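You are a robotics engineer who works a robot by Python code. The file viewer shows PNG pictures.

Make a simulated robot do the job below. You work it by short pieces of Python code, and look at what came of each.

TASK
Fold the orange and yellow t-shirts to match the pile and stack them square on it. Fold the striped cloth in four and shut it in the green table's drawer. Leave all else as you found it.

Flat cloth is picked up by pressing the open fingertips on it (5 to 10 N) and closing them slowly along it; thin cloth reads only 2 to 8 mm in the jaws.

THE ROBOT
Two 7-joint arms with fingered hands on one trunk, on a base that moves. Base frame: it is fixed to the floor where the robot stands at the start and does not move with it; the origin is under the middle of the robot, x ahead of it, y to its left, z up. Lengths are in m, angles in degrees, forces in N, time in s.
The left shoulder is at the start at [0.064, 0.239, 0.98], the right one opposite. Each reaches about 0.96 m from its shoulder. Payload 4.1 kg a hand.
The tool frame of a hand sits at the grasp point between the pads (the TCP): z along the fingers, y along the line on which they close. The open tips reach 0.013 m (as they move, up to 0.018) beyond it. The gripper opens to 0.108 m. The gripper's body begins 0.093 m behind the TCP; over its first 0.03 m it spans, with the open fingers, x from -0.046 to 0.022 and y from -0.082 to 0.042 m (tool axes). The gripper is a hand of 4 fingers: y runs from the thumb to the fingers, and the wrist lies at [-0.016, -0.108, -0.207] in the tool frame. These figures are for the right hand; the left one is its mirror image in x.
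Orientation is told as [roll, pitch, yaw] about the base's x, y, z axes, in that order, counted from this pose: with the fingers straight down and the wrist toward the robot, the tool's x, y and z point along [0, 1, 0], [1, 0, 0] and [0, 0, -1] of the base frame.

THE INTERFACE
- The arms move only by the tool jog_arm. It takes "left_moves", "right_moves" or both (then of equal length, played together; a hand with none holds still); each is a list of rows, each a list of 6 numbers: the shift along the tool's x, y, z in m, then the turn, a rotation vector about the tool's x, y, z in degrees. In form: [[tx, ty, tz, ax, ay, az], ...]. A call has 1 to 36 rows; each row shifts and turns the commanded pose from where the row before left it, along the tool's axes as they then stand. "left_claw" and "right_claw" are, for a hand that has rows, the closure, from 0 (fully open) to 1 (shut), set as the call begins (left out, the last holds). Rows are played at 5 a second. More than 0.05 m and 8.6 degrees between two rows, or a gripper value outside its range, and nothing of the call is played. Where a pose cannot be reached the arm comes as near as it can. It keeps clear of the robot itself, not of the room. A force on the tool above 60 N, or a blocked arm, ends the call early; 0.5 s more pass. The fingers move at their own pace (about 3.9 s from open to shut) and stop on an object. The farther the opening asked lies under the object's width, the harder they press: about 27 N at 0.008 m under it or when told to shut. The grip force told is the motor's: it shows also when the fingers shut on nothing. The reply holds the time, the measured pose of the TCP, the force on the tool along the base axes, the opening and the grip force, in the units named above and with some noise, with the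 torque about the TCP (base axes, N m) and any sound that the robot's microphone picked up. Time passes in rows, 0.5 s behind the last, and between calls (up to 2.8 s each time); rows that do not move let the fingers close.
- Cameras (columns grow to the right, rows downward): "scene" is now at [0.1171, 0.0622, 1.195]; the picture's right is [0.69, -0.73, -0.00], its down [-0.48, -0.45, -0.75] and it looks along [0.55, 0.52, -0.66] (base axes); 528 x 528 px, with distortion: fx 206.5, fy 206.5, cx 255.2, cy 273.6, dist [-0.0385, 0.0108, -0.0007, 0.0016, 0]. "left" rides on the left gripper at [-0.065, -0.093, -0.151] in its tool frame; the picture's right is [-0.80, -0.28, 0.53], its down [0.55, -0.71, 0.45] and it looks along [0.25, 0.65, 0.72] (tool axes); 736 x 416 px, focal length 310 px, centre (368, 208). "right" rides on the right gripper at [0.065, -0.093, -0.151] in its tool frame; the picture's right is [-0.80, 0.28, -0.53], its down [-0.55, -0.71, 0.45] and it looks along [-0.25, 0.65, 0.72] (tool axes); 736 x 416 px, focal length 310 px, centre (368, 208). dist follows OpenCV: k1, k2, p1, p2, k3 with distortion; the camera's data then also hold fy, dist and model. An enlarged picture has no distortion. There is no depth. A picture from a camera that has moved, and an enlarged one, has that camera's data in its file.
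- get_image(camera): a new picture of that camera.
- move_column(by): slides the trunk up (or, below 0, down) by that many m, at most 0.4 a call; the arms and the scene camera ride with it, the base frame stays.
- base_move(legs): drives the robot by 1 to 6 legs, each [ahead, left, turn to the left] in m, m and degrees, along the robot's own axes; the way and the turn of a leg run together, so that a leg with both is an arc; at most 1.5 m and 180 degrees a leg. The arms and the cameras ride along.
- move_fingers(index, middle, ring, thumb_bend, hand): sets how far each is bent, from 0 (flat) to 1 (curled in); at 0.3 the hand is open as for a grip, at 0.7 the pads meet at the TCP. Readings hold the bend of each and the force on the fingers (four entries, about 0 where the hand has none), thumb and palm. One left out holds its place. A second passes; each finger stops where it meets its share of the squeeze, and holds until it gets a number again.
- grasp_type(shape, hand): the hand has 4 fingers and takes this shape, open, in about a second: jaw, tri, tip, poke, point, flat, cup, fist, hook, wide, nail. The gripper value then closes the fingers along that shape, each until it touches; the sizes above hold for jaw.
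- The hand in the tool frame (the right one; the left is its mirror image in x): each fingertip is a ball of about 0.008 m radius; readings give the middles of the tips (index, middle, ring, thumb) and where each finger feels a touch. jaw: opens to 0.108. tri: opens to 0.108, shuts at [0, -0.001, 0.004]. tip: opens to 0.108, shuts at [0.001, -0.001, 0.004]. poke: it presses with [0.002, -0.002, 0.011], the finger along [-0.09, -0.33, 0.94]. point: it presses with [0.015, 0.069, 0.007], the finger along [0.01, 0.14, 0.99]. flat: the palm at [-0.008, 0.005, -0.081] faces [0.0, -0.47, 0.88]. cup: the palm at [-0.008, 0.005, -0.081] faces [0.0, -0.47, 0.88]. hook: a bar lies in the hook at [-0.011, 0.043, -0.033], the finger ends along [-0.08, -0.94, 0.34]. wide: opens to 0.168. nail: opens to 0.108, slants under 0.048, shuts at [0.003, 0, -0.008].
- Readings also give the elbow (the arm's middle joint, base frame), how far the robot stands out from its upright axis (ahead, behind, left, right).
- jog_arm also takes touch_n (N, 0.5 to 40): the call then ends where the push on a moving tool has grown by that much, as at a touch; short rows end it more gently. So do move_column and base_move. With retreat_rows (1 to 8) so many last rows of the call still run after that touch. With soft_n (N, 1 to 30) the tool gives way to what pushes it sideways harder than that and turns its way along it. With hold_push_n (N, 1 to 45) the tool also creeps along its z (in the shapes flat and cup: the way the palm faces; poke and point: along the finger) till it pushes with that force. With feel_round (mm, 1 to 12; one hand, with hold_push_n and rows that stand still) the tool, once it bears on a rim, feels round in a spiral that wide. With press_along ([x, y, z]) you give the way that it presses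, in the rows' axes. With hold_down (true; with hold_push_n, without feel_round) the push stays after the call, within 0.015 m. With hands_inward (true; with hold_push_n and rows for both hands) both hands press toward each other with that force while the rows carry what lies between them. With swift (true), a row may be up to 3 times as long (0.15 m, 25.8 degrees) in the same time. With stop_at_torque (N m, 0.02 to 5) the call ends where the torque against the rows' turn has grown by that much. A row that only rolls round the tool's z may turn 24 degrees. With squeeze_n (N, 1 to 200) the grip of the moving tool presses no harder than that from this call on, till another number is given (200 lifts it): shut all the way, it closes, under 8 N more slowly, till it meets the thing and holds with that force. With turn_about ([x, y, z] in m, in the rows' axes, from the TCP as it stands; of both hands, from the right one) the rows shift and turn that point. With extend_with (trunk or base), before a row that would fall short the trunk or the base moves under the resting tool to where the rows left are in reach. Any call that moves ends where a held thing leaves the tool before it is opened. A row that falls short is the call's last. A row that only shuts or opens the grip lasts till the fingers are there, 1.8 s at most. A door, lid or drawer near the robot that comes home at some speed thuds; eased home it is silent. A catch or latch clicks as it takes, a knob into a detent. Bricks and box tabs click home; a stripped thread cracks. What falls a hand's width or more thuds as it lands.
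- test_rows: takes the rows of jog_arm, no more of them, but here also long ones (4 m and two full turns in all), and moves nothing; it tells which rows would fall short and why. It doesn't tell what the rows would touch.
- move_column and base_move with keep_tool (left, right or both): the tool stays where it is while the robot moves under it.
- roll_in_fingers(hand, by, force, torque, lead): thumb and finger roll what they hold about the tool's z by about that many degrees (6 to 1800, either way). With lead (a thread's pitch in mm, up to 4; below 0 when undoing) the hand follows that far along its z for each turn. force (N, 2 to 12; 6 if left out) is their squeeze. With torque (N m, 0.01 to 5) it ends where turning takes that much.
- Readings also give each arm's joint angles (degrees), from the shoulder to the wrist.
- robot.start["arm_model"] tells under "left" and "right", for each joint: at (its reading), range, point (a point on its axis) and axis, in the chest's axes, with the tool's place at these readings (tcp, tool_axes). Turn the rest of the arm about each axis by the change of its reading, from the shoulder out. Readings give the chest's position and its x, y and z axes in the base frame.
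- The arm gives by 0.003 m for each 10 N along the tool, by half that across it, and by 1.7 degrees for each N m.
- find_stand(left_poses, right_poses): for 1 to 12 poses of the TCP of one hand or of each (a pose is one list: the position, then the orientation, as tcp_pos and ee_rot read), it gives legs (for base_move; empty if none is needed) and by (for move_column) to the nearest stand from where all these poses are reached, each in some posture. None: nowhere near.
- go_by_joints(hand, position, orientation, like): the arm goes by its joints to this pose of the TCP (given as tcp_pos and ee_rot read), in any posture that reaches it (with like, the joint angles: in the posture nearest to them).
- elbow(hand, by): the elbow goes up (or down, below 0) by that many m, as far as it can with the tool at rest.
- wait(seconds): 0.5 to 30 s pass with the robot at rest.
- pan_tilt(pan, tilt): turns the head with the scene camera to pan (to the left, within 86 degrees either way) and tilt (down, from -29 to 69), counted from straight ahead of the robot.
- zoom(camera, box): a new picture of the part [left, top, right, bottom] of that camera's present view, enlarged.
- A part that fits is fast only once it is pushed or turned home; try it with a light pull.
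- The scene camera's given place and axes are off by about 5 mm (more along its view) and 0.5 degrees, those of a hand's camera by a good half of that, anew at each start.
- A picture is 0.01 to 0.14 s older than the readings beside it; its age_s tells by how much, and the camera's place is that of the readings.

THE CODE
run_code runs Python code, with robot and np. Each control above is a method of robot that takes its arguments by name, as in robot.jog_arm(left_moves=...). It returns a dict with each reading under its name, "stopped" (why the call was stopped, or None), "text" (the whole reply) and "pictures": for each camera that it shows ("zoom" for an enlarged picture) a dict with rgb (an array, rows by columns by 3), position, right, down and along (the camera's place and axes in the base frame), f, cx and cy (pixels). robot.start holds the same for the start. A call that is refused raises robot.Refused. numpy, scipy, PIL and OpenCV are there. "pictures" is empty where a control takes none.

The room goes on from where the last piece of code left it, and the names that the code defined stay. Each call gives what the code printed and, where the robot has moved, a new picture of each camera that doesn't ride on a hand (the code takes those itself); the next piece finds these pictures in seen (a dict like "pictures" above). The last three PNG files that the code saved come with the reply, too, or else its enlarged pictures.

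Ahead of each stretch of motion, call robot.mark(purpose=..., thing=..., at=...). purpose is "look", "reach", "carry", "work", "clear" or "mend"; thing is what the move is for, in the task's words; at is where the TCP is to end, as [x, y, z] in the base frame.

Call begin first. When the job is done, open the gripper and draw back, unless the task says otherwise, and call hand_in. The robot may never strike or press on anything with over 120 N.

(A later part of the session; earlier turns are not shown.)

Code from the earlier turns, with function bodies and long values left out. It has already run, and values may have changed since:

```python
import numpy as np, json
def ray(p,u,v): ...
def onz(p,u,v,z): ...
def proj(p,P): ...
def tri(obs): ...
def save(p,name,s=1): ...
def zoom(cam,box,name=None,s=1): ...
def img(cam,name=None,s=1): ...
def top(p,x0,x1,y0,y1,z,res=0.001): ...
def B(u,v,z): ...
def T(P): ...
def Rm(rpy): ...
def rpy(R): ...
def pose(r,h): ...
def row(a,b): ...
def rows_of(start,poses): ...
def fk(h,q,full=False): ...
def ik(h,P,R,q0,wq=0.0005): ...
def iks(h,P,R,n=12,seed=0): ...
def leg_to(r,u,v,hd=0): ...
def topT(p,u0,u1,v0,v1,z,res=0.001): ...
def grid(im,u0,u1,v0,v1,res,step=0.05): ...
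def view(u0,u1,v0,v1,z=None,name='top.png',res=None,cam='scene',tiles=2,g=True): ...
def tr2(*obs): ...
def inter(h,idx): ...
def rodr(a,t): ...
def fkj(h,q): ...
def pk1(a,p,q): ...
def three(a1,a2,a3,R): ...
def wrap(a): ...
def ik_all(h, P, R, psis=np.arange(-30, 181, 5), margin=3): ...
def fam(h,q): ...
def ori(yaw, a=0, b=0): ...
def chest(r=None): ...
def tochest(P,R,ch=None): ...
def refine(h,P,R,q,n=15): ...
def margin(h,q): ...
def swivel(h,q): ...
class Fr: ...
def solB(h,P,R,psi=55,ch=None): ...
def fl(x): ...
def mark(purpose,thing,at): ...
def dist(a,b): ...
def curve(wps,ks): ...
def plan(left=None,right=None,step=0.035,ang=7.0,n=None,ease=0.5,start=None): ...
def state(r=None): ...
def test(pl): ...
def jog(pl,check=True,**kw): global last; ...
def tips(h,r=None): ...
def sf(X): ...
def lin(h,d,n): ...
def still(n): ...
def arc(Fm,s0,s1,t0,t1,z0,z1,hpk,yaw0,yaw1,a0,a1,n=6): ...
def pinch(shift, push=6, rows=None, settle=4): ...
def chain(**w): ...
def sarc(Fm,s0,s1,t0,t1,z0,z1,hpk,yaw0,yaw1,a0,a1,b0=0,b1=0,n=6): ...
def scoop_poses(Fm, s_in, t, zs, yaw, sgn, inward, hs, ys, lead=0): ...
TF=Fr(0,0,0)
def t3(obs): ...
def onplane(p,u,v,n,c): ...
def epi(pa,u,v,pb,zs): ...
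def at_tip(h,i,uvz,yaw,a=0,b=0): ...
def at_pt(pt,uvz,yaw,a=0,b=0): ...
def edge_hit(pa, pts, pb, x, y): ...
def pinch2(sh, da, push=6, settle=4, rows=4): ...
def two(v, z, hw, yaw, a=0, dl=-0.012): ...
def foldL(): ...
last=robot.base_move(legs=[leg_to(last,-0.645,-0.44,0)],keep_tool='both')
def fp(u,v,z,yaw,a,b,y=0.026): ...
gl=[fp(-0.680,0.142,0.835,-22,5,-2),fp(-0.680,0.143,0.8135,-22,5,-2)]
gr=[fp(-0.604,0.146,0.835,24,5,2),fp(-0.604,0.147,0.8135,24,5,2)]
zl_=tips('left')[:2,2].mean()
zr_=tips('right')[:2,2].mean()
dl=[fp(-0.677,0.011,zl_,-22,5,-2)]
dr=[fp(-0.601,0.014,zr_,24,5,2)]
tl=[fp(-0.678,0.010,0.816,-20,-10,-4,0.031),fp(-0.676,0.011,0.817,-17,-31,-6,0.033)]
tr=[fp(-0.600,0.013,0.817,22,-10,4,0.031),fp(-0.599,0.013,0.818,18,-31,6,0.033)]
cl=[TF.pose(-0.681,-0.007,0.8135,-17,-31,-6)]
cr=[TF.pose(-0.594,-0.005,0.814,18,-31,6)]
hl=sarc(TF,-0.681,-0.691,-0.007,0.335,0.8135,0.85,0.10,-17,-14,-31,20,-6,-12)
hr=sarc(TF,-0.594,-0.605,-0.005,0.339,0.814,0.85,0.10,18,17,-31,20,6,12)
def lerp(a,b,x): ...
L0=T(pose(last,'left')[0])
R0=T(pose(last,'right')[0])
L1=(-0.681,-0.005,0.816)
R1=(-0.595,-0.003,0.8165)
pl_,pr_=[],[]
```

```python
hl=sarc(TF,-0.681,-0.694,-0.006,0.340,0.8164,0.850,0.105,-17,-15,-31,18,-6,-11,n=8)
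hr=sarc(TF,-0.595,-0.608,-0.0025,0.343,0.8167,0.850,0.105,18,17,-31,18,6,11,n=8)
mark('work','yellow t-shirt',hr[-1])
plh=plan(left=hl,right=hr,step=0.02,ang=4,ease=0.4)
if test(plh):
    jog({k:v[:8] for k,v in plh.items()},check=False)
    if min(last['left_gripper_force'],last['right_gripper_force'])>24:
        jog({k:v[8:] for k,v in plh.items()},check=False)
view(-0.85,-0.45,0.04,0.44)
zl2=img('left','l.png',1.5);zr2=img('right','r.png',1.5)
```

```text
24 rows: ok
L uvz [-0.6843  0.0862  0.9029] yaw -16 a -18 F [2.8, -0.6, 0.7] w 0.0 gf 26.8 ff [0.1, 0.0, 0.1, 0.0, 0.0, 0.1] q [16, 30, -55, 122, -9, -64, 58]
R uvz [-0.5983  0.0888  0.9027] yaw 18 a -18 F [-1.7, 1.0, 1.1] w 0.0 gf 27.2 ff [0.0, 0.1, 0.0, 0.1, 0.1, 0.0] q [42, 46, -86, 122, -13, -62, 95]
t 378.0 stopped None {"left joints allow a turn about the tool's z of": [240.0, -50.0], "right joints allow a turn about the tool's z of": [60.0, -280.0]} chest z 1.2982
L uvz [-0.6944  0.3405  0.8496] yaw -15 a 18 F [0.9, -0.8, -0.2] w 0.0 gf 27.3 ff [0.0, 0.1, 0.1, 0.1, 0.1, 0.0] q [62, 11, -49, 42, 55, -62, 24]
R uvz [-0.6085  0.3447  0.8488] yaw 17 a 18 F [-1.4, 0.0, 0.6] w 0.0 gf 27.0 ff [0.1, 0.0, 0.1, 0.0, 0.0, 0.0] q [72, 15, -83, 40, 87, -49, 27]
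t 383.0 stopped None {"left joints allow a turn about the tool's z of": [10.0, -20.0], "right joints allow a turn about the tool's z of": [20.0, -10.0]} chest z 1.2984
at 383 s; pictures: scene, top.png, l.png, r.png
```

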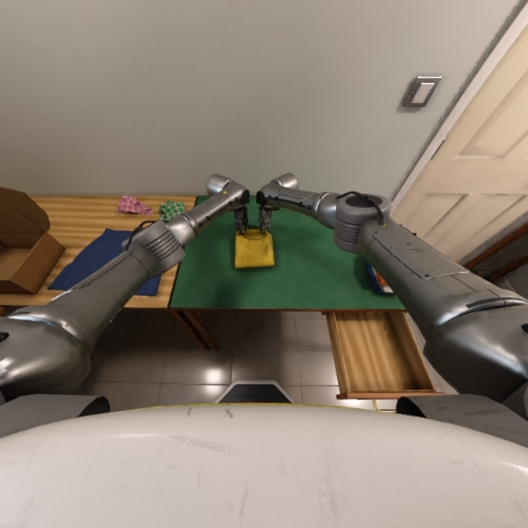

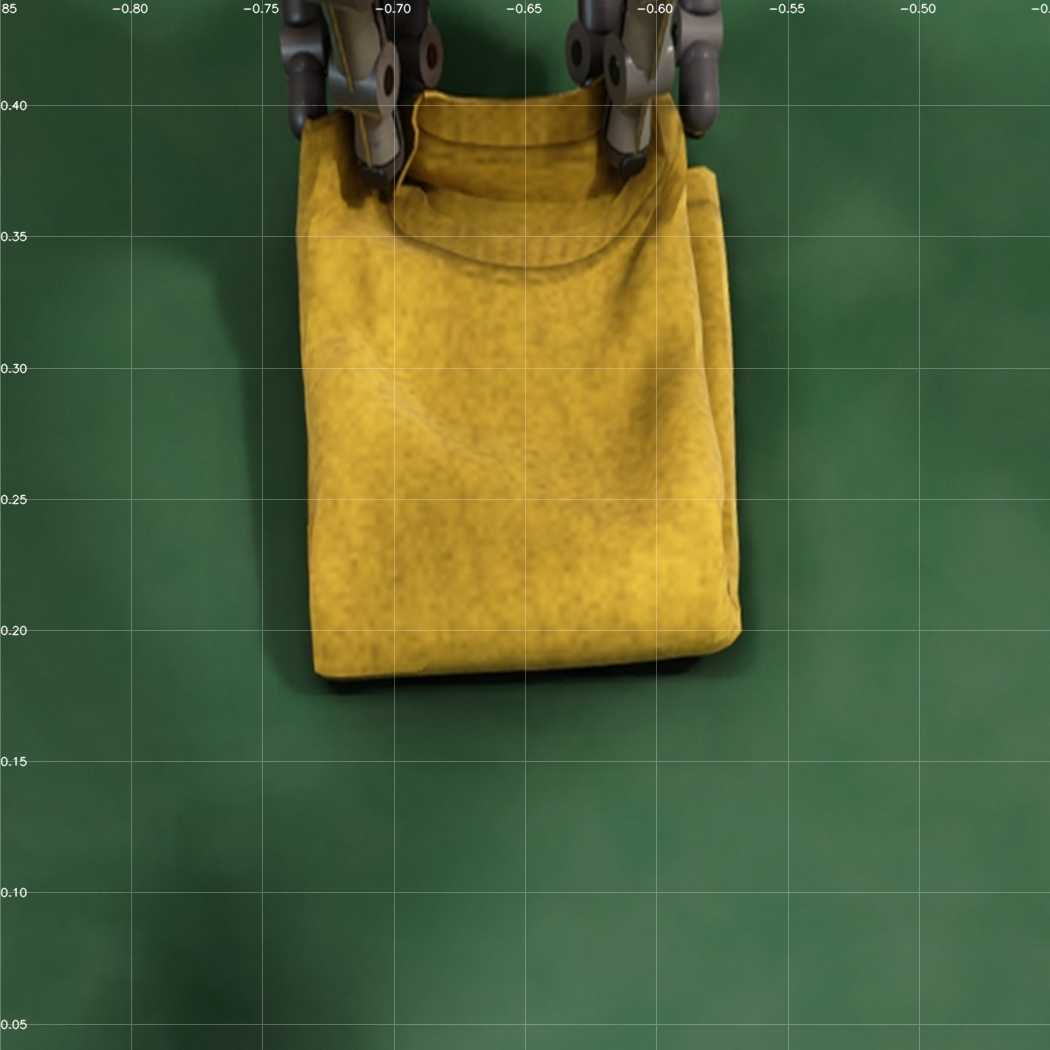

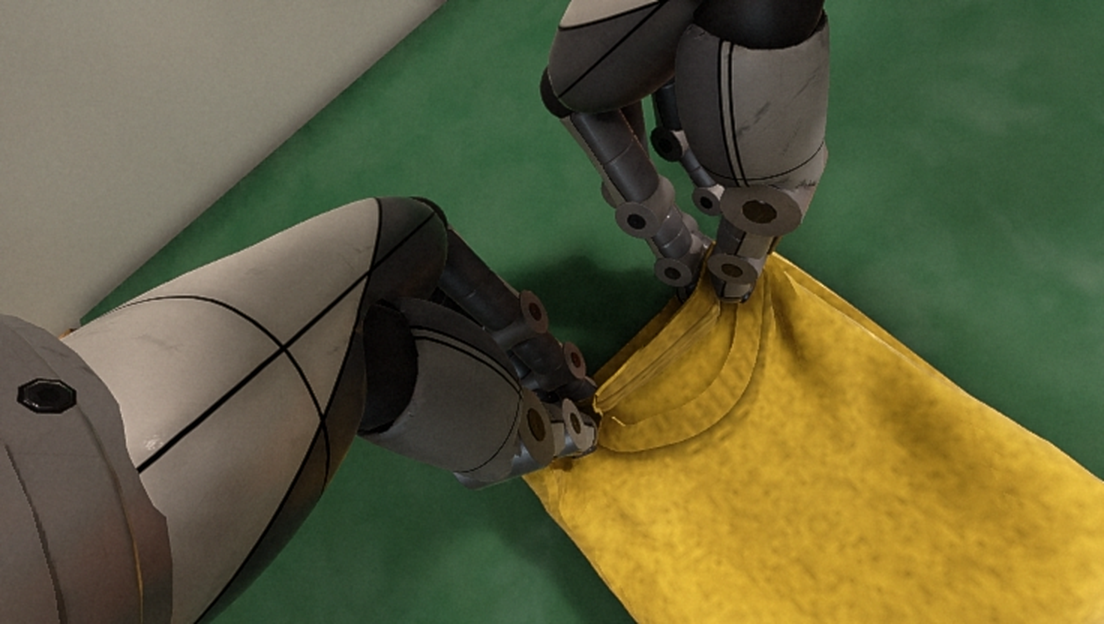

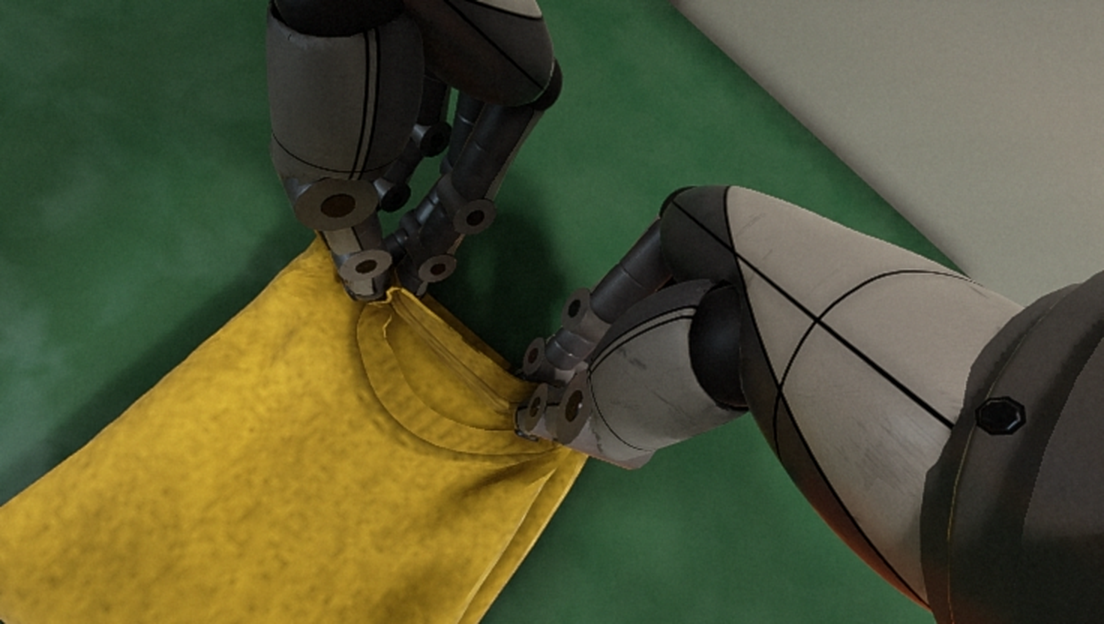

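```python
wl=[TF.pose(-0.689,0.343,0.838,-15,16,-11)];wr=[TF.pose(-0.603,0.346,0.838,17,16,11)]
jog(plan(left=wl,right=wr,n=3))
wl=[TF.pose(-0.689,0.358,0.839,-15,12,-11),TF.pose(-0.691,0.378,0.846,-16,6,-10),TF.pose(-0.72,0.372,0.89,-30,0,-6),TF.pose(-0.80,0.30,0.905,-65,-8,0)]
wr=[TF.pose(-0.603,0.361,0.839,17,12,11),TF.pose(-0.601,0.381,0.846,18,6,10),TF.pose(-0.575,0.375,0.89,32,0,6),TF.pose(-0.50,0.305,0.905,68,-8,0)]
pl=plan(left=wl,right=wr,step=0.02)
mark('clear','yellow t-shirt',wr[-1])
jog({k:still(3)+v for k,v in pl.items()},left_claw=0.70,right_claw=0.70)
view(-0.85,-0.45,0.08,0.48,z=0.825)
zl2=img('left','l.png',1.5);zr2=img('right','r.png',1.5)
```

```text
3 rows: ok
L uvz [-0.6882  0.3424  0.8387] yaw -15 a 16 F [1.1, 0.2, 0.4] w 0.0 gf 27.2 ff [0.0, 0.1, 0.0, 0.1, 0.1, 0.0] q [61, 11, -49, 42, 54, -59, 24]
R uvz [-0.6016  0.3431  0.8393] yaw 17 a 16 F [-1.3, 0.9, 0.8] w 0.0 gf 26.7 ff [0.0, 0.0, 0.0, 0.1, 0.0, 0.1] q [71, 18, -84, 45, 83, -45, 31]
t 384.9 stopped None {"left joints allow a turn about the tool's z of": [10.0, -20.0], "right joints allow a turn about the tool's z of": [20.0, -10.0]} chest z 1.2984
15 rows: ok
L uvz [-0.8003  0.2998  0.9031] yaw -65 a -8 F [1.2, 0.1, 0.5] w 0.0322 gf 0.0 ff [0.0, 0.0, 0.0, 0.1, 0.0, 0.1] q [48, 37, -43, 77, 82, -54, -36]
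R uvz [-0.5004  0.3054  0.9049] yaw 68 a -8 F [-0.2, 0.5, -0.4] w 0.0326 gf 0.0 ff [0.1, 0.1, 0.1, 0.1, 0.0, 0.0] q [62, 44, -68, 74, 106, -40, -42]
t 390.0 stopped None {"left joints allow a turn about the tool's z of": [50.0, -180.0], "right joints allow a turn about the tool's z of": [10.0, -40.0]} chest z 1.2983
at 390 s; pictures: scene, top.png, l.png, r.png
```

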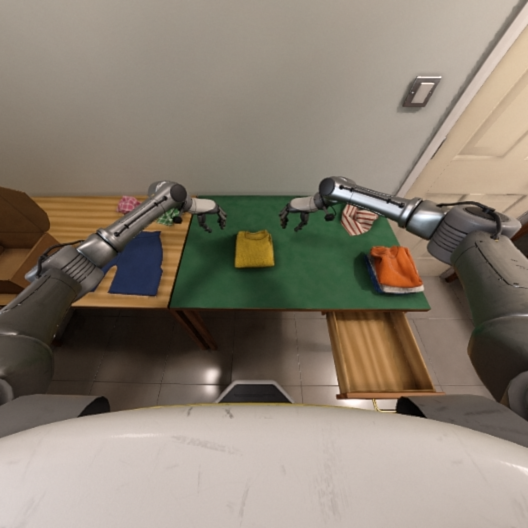

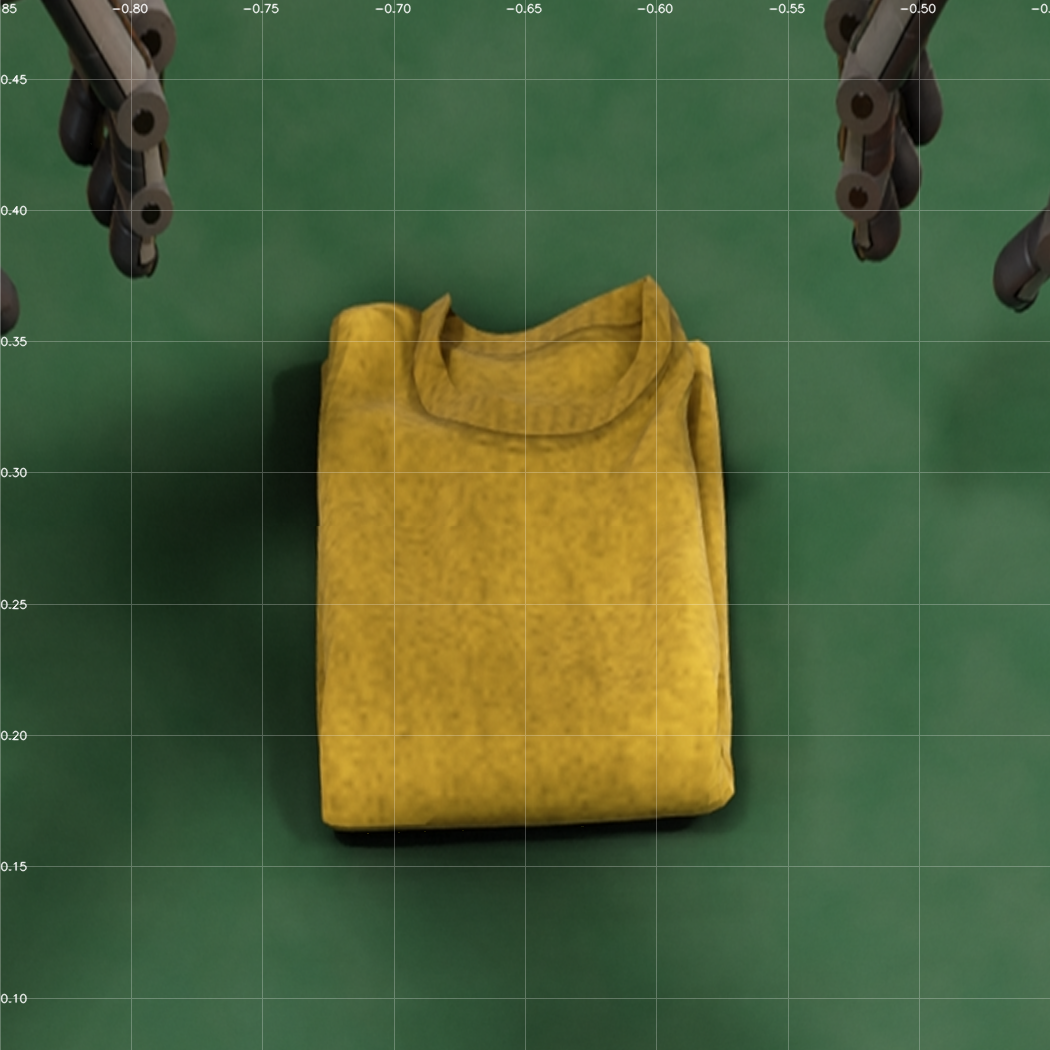

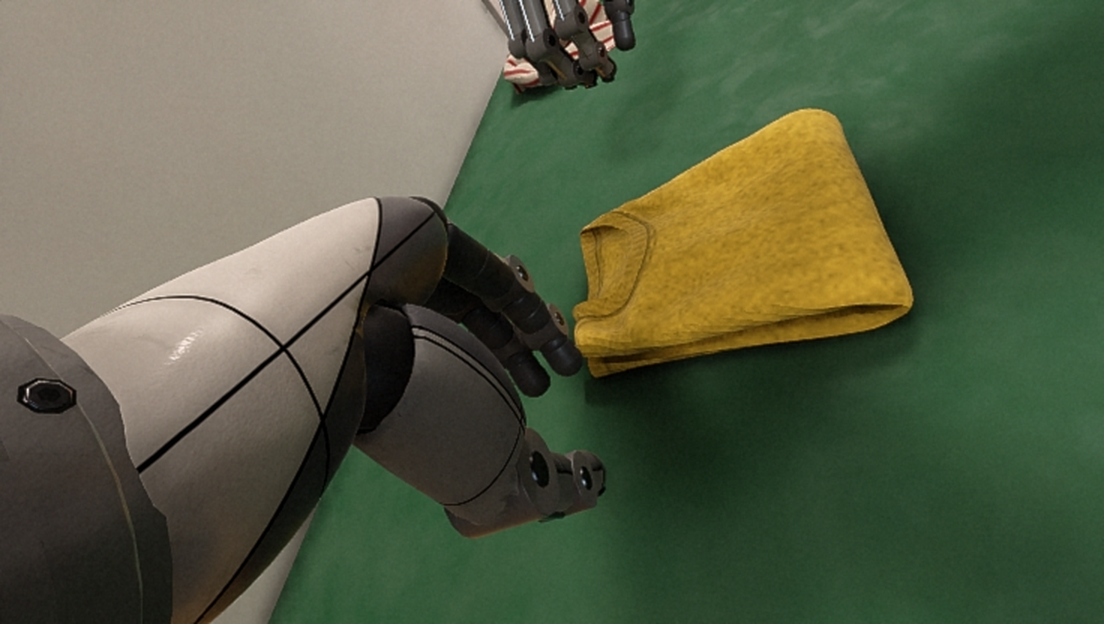

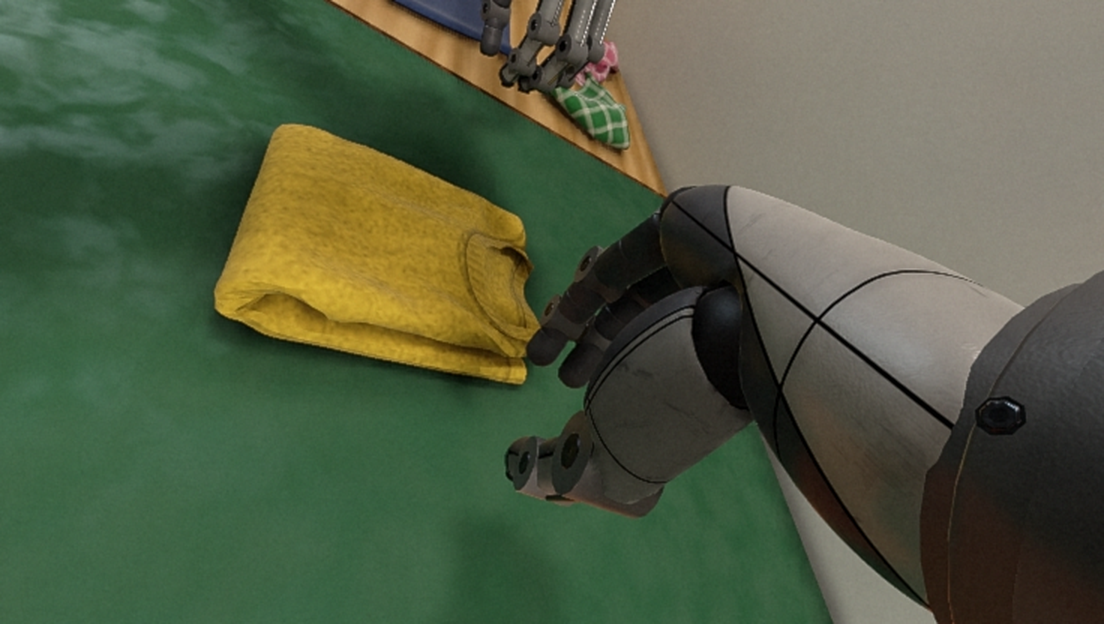

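```python
zl2=zoom('left',[370,130,630,280],'l.png',1.5)
zr2=zoom('right',[120,130,380,280],'r.png',1.5)
p=img('scene')
print('R bottom far corner',t3([(p,*proj(p,[B(-0.580,0.349,0.825)])[0]),(img('right'),524/1.5,380/1.5)]))
view(-0.30,0.06,-0.02,0.34,z=0.87)
for x,y in [(490,355),(500,330),(445,272)]: print(T(onz(p,x,y,0.0)).round(2),T(onz(p,x,y,0.45)).round(2))
```

```text
R bottom far corner (array([-0.5778,  0.3663,  0.8053]), array([0.0015, 0.0015]))
[1.01 0.   0.  ] [ 0.51 -0.09  0.45]
[1.19 0.18 0.  ] [0.64 0.03 0.45]
[1.04 0.71 0.  ] [0.53 0.4  0.45]
at 390 s; pictures: l.png, r.png, top.png
```

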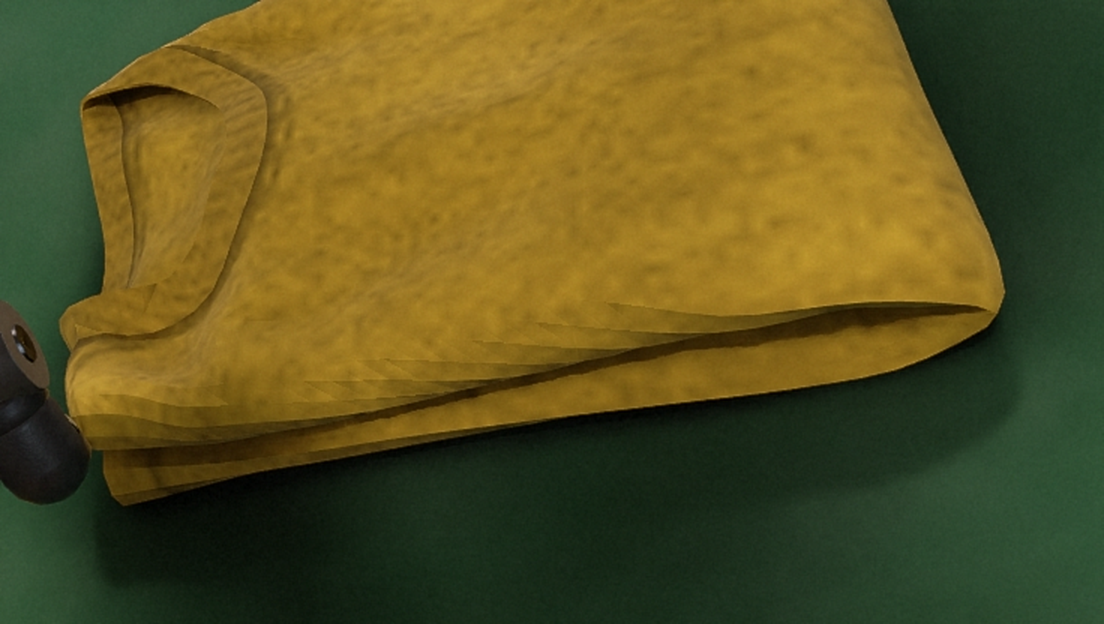

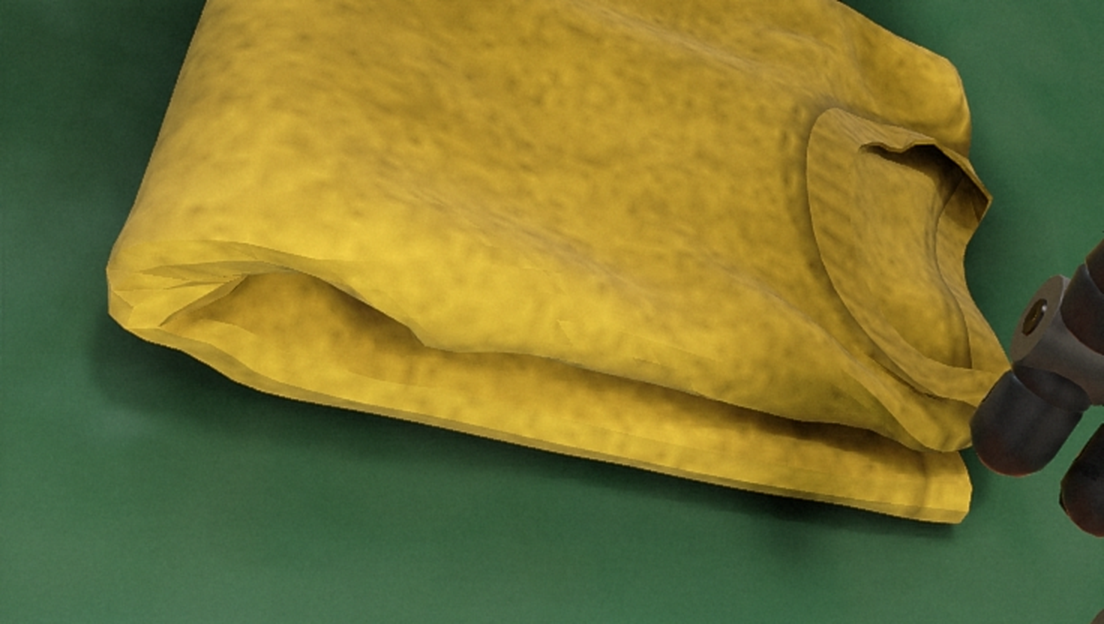

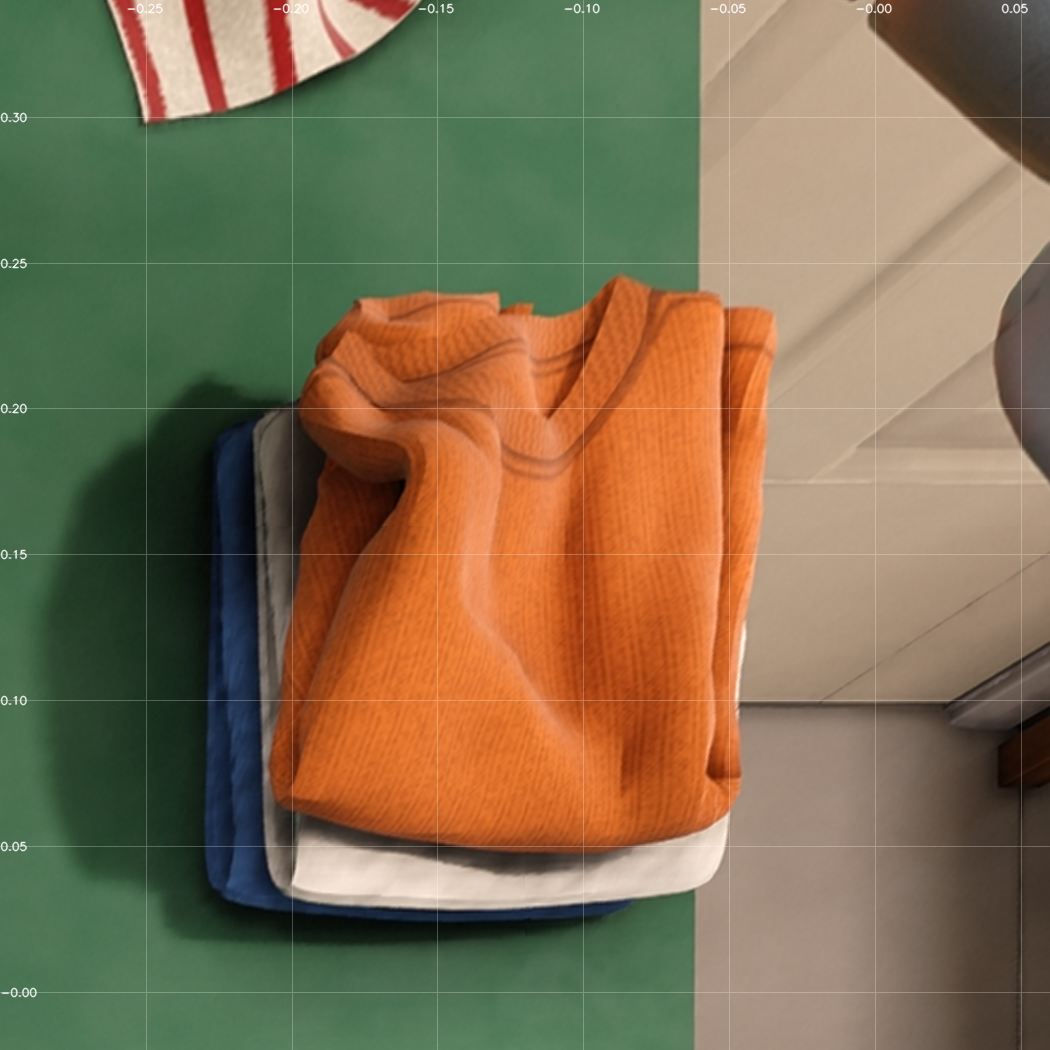

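```python
y0=0.0345
gl=[fp(-0.745,0.365,0.895,-38,2,-2,y0),fp(-0.699,0.384,0.865,-14,10,-4,y0),fp(-0.698,0.382,0.813,-12,10,-4,y0)]
gr=[fp(-0.56,0.37,0.895,40,2,2,y0),fp(-0.609,0.386,0.865,16,10,4,y0),fp(-0.610,0.384,0.813,14,10,4,y0)]
el=[fp(-0.708,0.332,0.8075,-12,24,-4,0.008)];er=[fp(-0.598,0.334,0.8075,14,24,4,0.008)]
if chain(left=gl+el,right=gr+er):
    mark('reach','yellow t-shirt',gr[-1])
    jog(plan(left=gl,right=gr,step=0.018),left_claw=0.51,right_claw=0.51)
    jog({'left_moves':still(4),'right_moves':still(4)},check=False,hold_push_n=7)
    print(tips('left').round(4),tips('right').round(4))
    zl2=zoom('left',[280,100,640,380],'l.png',1.5)
    zr2=zoom('right',[96,100,456,380],'r.png',1.5)
```

```text
4 rows: left hand would fall short: row 4 (row 4: the arm is stretched; short by 0.005 m and 3.0 degrees; the last pose is in reach with the trunk moved by -0.05 m; with extend_with the robot looks for a place from which the rows are in reach)
right hand would fall short: row 4 (row 4: the arm is stretched; short by 0.006 m and 4.0 degrees; the last pose is in reach with the trunk moved by -0.05 m; with extend_with the robot looks for a place from which the rows are in reach)
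at 390 s; pictures: scene
```

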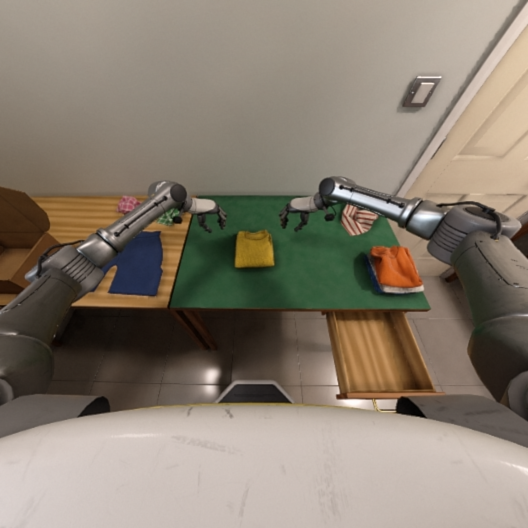

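```python
import inspect
state()
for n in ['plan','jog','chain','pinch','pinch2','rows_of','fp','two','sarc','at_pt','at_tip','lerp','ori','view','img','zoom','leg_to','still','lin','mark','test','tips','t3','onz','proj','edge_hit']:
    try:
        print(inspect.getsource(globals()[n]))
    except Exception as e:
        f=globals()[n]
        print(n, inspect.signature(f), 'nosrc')
print(gl); print(gr); print(el); print(er)
img('scene','s.png',2)
```

```text
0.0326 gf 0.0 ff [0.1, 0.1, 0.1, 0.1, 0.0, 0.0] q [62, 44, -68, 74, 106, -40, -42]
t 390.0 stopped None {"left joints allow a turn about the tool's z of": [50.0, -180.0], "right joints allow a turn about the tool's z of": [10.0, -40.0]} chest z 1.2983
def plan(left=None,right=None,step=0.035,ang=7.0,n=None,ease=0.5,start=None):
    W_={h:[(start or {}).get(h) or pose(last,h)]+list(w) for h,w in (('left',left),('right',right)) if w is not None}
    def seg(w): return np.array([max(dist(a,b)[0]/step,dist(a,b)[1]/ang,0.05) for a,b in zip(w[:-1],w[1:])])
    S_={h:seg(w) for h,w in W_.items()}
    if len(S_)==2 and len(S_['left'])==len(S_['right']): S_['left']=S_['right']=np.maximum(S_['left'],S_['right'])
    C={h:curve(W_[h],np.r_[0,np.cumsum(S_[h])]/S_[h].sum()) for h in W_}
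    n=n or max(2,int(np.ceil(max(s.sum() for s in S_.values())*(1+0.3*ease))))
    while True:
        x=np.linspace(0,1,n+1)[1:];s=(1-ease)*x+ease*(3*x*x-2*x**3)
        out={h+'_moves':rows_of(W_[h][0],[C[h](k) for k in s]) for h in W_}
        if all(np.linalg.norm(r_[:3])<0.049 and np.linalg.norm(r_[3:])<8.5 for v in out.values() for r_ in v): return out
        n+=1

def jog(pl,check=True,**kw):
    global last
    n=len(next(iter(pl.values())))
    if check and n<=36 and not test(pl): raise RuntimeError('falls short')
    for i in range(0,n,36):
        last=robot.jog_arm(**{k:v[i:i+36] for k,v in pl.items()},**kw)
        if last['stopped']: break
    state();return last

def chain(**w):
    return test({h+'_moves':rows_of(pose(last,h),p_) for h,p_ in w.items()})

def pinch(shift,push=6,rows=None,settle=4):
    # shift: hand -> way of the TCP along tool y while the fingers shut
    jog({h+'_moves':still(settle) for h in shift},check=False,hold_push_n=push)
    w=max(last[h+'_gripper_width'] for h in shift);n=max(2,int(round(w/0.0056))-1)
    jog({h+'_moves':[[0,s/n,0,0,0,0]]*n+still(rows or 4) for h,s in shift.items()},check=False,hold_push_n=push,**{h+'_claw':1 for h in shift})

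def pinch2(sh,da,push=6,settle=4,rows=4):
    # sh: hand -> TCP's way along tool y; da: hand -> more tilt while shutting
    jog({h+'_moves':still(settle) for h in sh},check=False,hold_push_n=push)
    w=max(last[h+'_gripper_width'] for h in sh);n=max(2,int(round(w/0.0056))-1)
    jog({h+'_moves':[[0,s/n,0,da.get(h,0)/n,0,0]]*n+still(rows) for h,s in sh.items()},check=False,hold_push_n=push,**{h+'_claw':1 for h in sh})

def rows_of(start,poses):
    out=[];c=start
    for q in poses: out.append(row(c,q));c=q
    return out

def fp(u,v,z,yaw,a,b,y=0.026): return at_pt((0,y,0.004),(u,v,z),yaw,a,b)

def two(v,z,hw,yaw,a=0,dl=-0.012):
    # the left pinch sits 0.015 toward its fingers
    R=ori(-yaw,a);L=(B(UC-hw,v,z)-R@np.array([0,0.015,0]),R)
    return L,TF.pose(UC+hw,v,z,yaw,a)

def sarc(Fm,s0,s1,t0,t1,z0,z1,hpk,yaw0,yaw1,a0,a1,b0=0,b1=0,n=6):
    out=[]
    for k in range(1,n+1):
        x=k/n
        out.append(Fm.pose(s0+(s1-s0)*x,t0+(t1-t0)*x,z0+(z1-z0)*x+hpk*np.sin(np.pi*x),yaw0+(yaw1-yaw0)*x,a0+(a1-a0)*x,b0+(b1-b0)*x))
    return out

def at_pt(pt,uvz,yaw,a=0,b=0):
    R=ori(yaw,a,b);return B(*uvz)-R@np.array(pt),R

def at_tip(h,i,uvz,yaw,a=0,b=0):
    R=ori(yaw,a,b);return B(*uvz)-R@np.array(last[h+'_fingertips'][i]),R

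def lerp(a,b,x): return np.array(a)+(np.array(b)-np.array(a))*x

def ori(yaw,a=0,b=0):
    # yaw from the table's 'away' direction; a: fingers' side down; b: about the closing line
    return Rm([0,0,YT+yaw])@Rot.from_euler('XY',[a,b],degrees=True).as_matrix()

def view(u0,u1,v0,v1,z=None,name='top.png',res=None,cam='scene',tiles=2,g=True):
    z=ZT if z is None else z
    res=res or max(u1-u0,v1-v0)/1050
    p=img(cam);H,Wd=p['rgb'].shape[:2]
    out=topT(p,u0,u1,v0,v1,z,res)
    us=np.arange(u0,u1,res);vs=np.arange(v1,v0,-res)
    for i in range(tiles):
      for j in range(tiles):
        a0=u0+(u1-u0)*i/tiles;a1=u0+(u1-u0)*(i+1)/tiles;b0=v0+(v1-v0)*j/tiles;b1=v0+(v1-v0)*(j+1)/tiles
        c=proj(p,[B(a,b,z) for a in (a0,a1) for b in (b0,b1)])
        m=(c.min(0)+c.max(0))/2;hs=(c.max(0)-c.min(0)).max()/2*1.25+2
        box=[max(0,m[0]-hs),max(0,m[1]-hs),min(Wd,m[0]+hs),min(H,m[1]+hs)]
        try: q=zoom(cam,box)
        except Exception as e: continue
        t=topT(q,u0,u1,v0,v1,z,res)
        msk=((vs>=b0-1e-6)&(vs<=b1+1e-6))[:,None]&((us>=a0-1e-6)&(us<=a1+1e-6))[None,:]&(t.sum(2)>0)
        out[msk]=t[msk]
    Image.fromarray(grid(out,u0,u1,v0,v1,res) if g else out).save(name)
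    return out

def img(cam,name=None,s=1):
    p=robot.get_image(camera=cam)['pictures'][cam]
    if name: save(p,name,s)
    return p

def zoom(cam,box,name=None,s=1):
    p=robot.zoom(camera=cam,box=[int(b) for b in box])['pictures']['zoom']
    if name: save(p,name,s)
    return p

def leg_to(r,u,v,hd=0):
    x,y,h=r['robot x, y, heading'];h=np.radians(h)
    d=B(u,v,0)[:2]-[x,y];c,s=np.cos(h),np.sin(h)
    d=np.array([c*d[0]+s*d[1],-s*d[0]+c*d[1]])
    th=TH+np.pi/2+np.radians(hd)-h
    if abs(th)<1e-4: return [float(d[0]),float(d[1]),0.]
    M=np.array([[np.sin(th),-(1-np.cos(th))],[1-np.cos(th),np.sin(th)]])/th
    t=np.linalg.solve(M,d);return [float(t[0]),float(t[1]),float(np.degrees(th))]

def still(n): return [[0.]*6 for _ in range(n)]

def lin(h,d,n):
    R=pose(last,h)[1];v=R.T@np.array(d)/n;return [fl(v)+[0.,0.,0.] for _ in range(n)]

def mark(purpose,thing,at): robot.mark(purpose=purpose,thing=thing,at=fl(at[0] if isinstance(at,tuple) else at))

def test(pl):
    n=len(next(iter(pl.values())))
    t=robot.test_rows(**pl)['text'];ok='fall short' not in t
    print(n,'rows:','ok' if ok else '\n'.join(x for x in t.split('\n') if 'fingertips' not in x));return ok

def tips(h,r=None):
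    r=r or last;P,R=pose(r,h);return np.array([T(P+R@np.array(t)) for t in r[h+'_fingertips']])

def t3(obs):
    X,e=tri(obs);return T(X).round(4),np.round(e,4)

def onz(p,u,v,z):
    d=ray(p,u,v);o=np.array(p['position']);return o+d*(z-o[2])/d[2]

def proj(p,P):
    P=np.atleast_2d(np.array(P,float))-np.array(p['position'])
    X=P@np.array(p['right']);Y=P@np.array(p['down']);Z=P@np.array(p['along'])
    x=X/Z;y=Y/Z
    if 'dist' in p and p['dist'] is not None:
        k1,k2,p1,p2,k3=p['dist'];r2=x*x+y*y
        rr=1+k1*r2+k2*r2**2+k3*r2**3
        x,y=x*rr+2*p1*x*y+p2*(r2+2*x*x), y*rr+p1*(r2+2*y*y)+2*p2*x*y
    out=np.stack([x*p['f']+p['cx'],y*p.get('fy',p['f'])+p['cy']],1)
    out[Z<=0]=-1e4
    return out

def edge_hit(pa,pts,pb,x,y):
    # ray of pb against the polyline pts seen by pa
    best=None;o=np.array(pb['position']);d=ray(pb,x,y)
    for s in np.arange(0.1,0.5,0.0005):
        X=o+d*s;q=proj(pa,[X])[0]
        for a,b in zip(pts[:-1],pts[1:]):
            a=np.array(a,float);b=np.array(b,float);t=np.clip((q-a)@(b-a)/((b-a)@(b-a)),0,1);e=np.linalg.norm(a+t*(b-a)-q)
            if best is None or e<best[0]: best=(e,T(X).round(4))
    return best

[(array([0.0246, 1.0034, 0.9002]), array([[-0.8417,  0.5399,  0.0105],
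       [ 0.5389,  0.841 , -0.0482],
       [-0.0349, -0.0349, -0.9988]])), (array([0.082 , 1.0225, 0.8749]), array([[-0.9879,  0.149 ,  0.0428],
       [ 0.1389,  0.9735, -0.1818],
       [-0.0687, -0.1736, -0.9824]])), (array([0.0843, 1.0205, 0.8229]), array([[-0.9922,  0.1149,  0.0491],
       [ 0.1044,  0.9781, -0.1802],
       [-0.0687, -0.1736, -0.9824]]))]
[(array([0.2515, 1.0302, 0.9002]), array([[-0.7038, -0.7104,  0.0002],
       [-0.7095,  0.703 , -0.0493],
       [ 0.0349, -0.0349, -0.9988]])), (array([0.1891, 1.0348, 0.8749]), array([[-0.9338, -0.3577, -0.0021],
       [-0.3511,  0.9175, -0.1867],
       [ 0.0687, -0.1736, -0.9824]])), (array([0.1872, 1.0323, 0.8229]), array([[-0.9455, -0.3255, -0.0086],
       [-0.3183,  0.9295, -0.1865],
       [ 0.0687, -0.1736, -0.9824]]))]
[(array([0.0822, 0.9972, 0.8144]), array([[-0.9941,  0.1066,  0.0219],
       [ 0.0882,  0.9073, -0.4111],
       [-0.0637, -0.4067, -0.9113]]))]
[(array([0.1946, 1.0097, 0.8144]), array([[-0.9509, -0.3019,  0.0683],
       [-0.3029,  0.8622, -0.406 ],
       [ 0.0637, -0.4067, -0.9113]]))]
at 390 s; pictures: s.png
```

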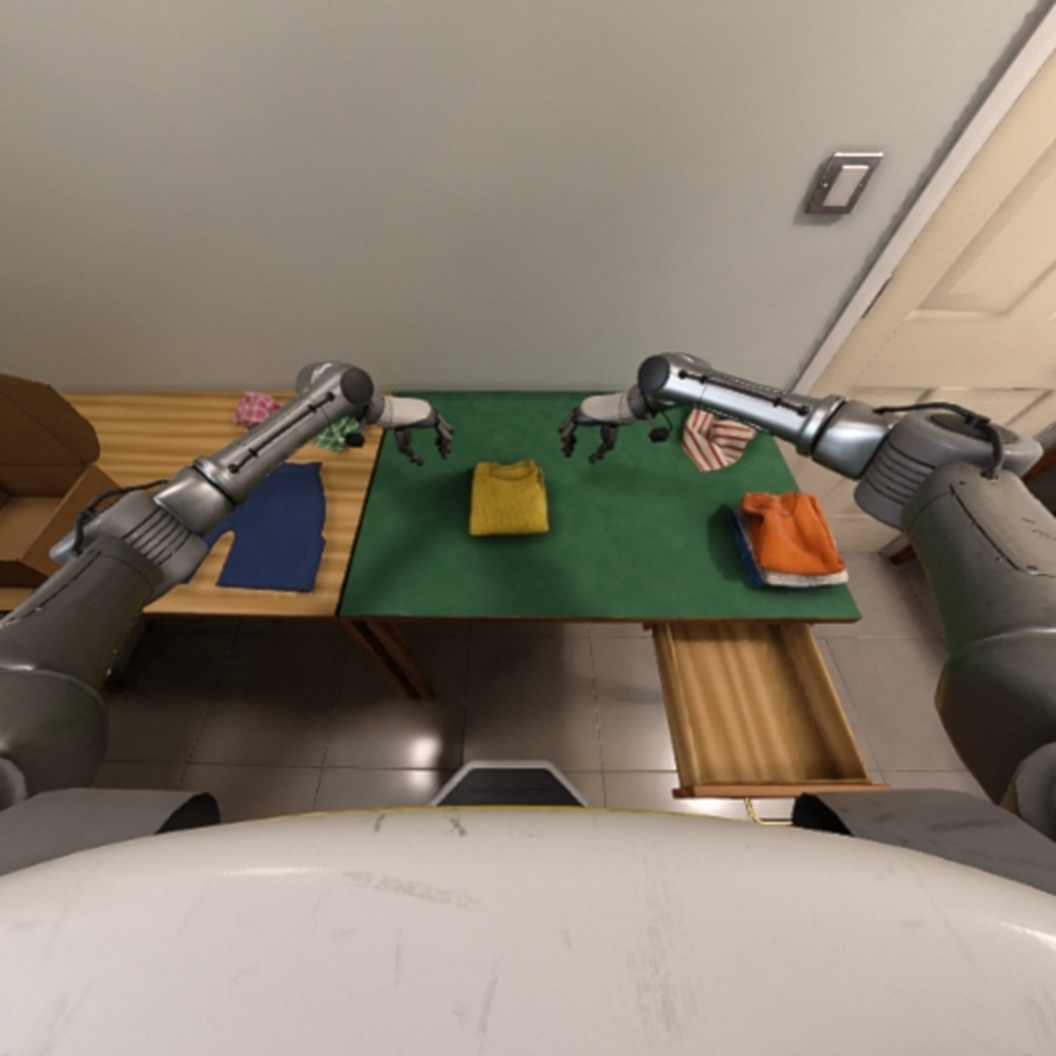

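```python
zoom('scene',[215,205,295,285],'a.png',2)
zoom('scene',[355,225,440,310],'b.png',2)
img('right','c.png',1.5)
print(last['text'])
```

```text
clock: 390.0
left_tcp_pos: [-0.0058, 0.9622, 0.9031]
left_ee_rot: [0.3, -8.1, 30.4]
left_force: [1.2, 0.1, 0.5]
left_ft_torque: [0.06, 0.12, 0.17]
left_gripper_width: 0.0322
left_gripper_force: 0.0
left_shape: jaw
left_bend: [0.58, 0.58, 0.58, 0.58]
left_finger forces: [0.0, 0.0, 0.0, 0.1, 0.0, 0.1]
left_fingertips: [[-0.0088, 0.0237, 0.0042], [0.0102, 0.0247, 0.004], [0.0277, 0.0241, -0.0001], [0.0023, -0.0254, 0.0026]]
left_joint angles: [47.8, 37.4, -42.9, 77.2, 82.4, -54.5, -36.2]
left_elbow: [-0.227, 0.571, 1.119]
right_tcp_pos: [0.2923, 0.9955, 0.9049]
right_ee_rot: [-0.1, -8.2, 163.5]
right_force: [-0.2, 0.5, -0.4]
right_ft_torque: [-0.25, 0.0, 0.03]
right_gripper_width: 0.0326
right_gripper_force: 0.0
right_shape: jaw
right_bend: [0.58, 0.58, 0.58, 0.58]
right_finger forces: [0.1, 0.1, 0.1, 0.1, 0.0, 0.0]
right_fingertips: [[0.0082, 0.0242, 0.0038], [-0.009, 0.0243, 0.0039], [-0.0291, 0.0241, 0.0003], [-0.0018, -0.0257, 0.0035]]
right_joint angles: [61.7, 43.7, -68.4, 74.0, 105.5, -40.3, -42.5]
right_elbow: [0.599, 0.686, 1.201]
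left joints allow a turn about the tool's z of: [50.0, -180.0]
right joints allow a turn about the tool's z of: [10.0, -40.0]
trunk travel left (down, up): [-0.805, 0.135]
robot x, y, heading: [0.2202, 0.2391, 95.7]
stands out: [0.8, 0.29, 0.5, 0.49]
chest position: [0.2189, 0.2462, 1.2983]
chest axes: [[-0.0965, 0.9953, -0.0053], [-0.9953, -0.0965, 0.0001], [-0.0004, 0.0053, 1.0]]
head pan, tilt: [0.1, 56.1]
at 390 s; pictures: a.png, b.png, c.png
```

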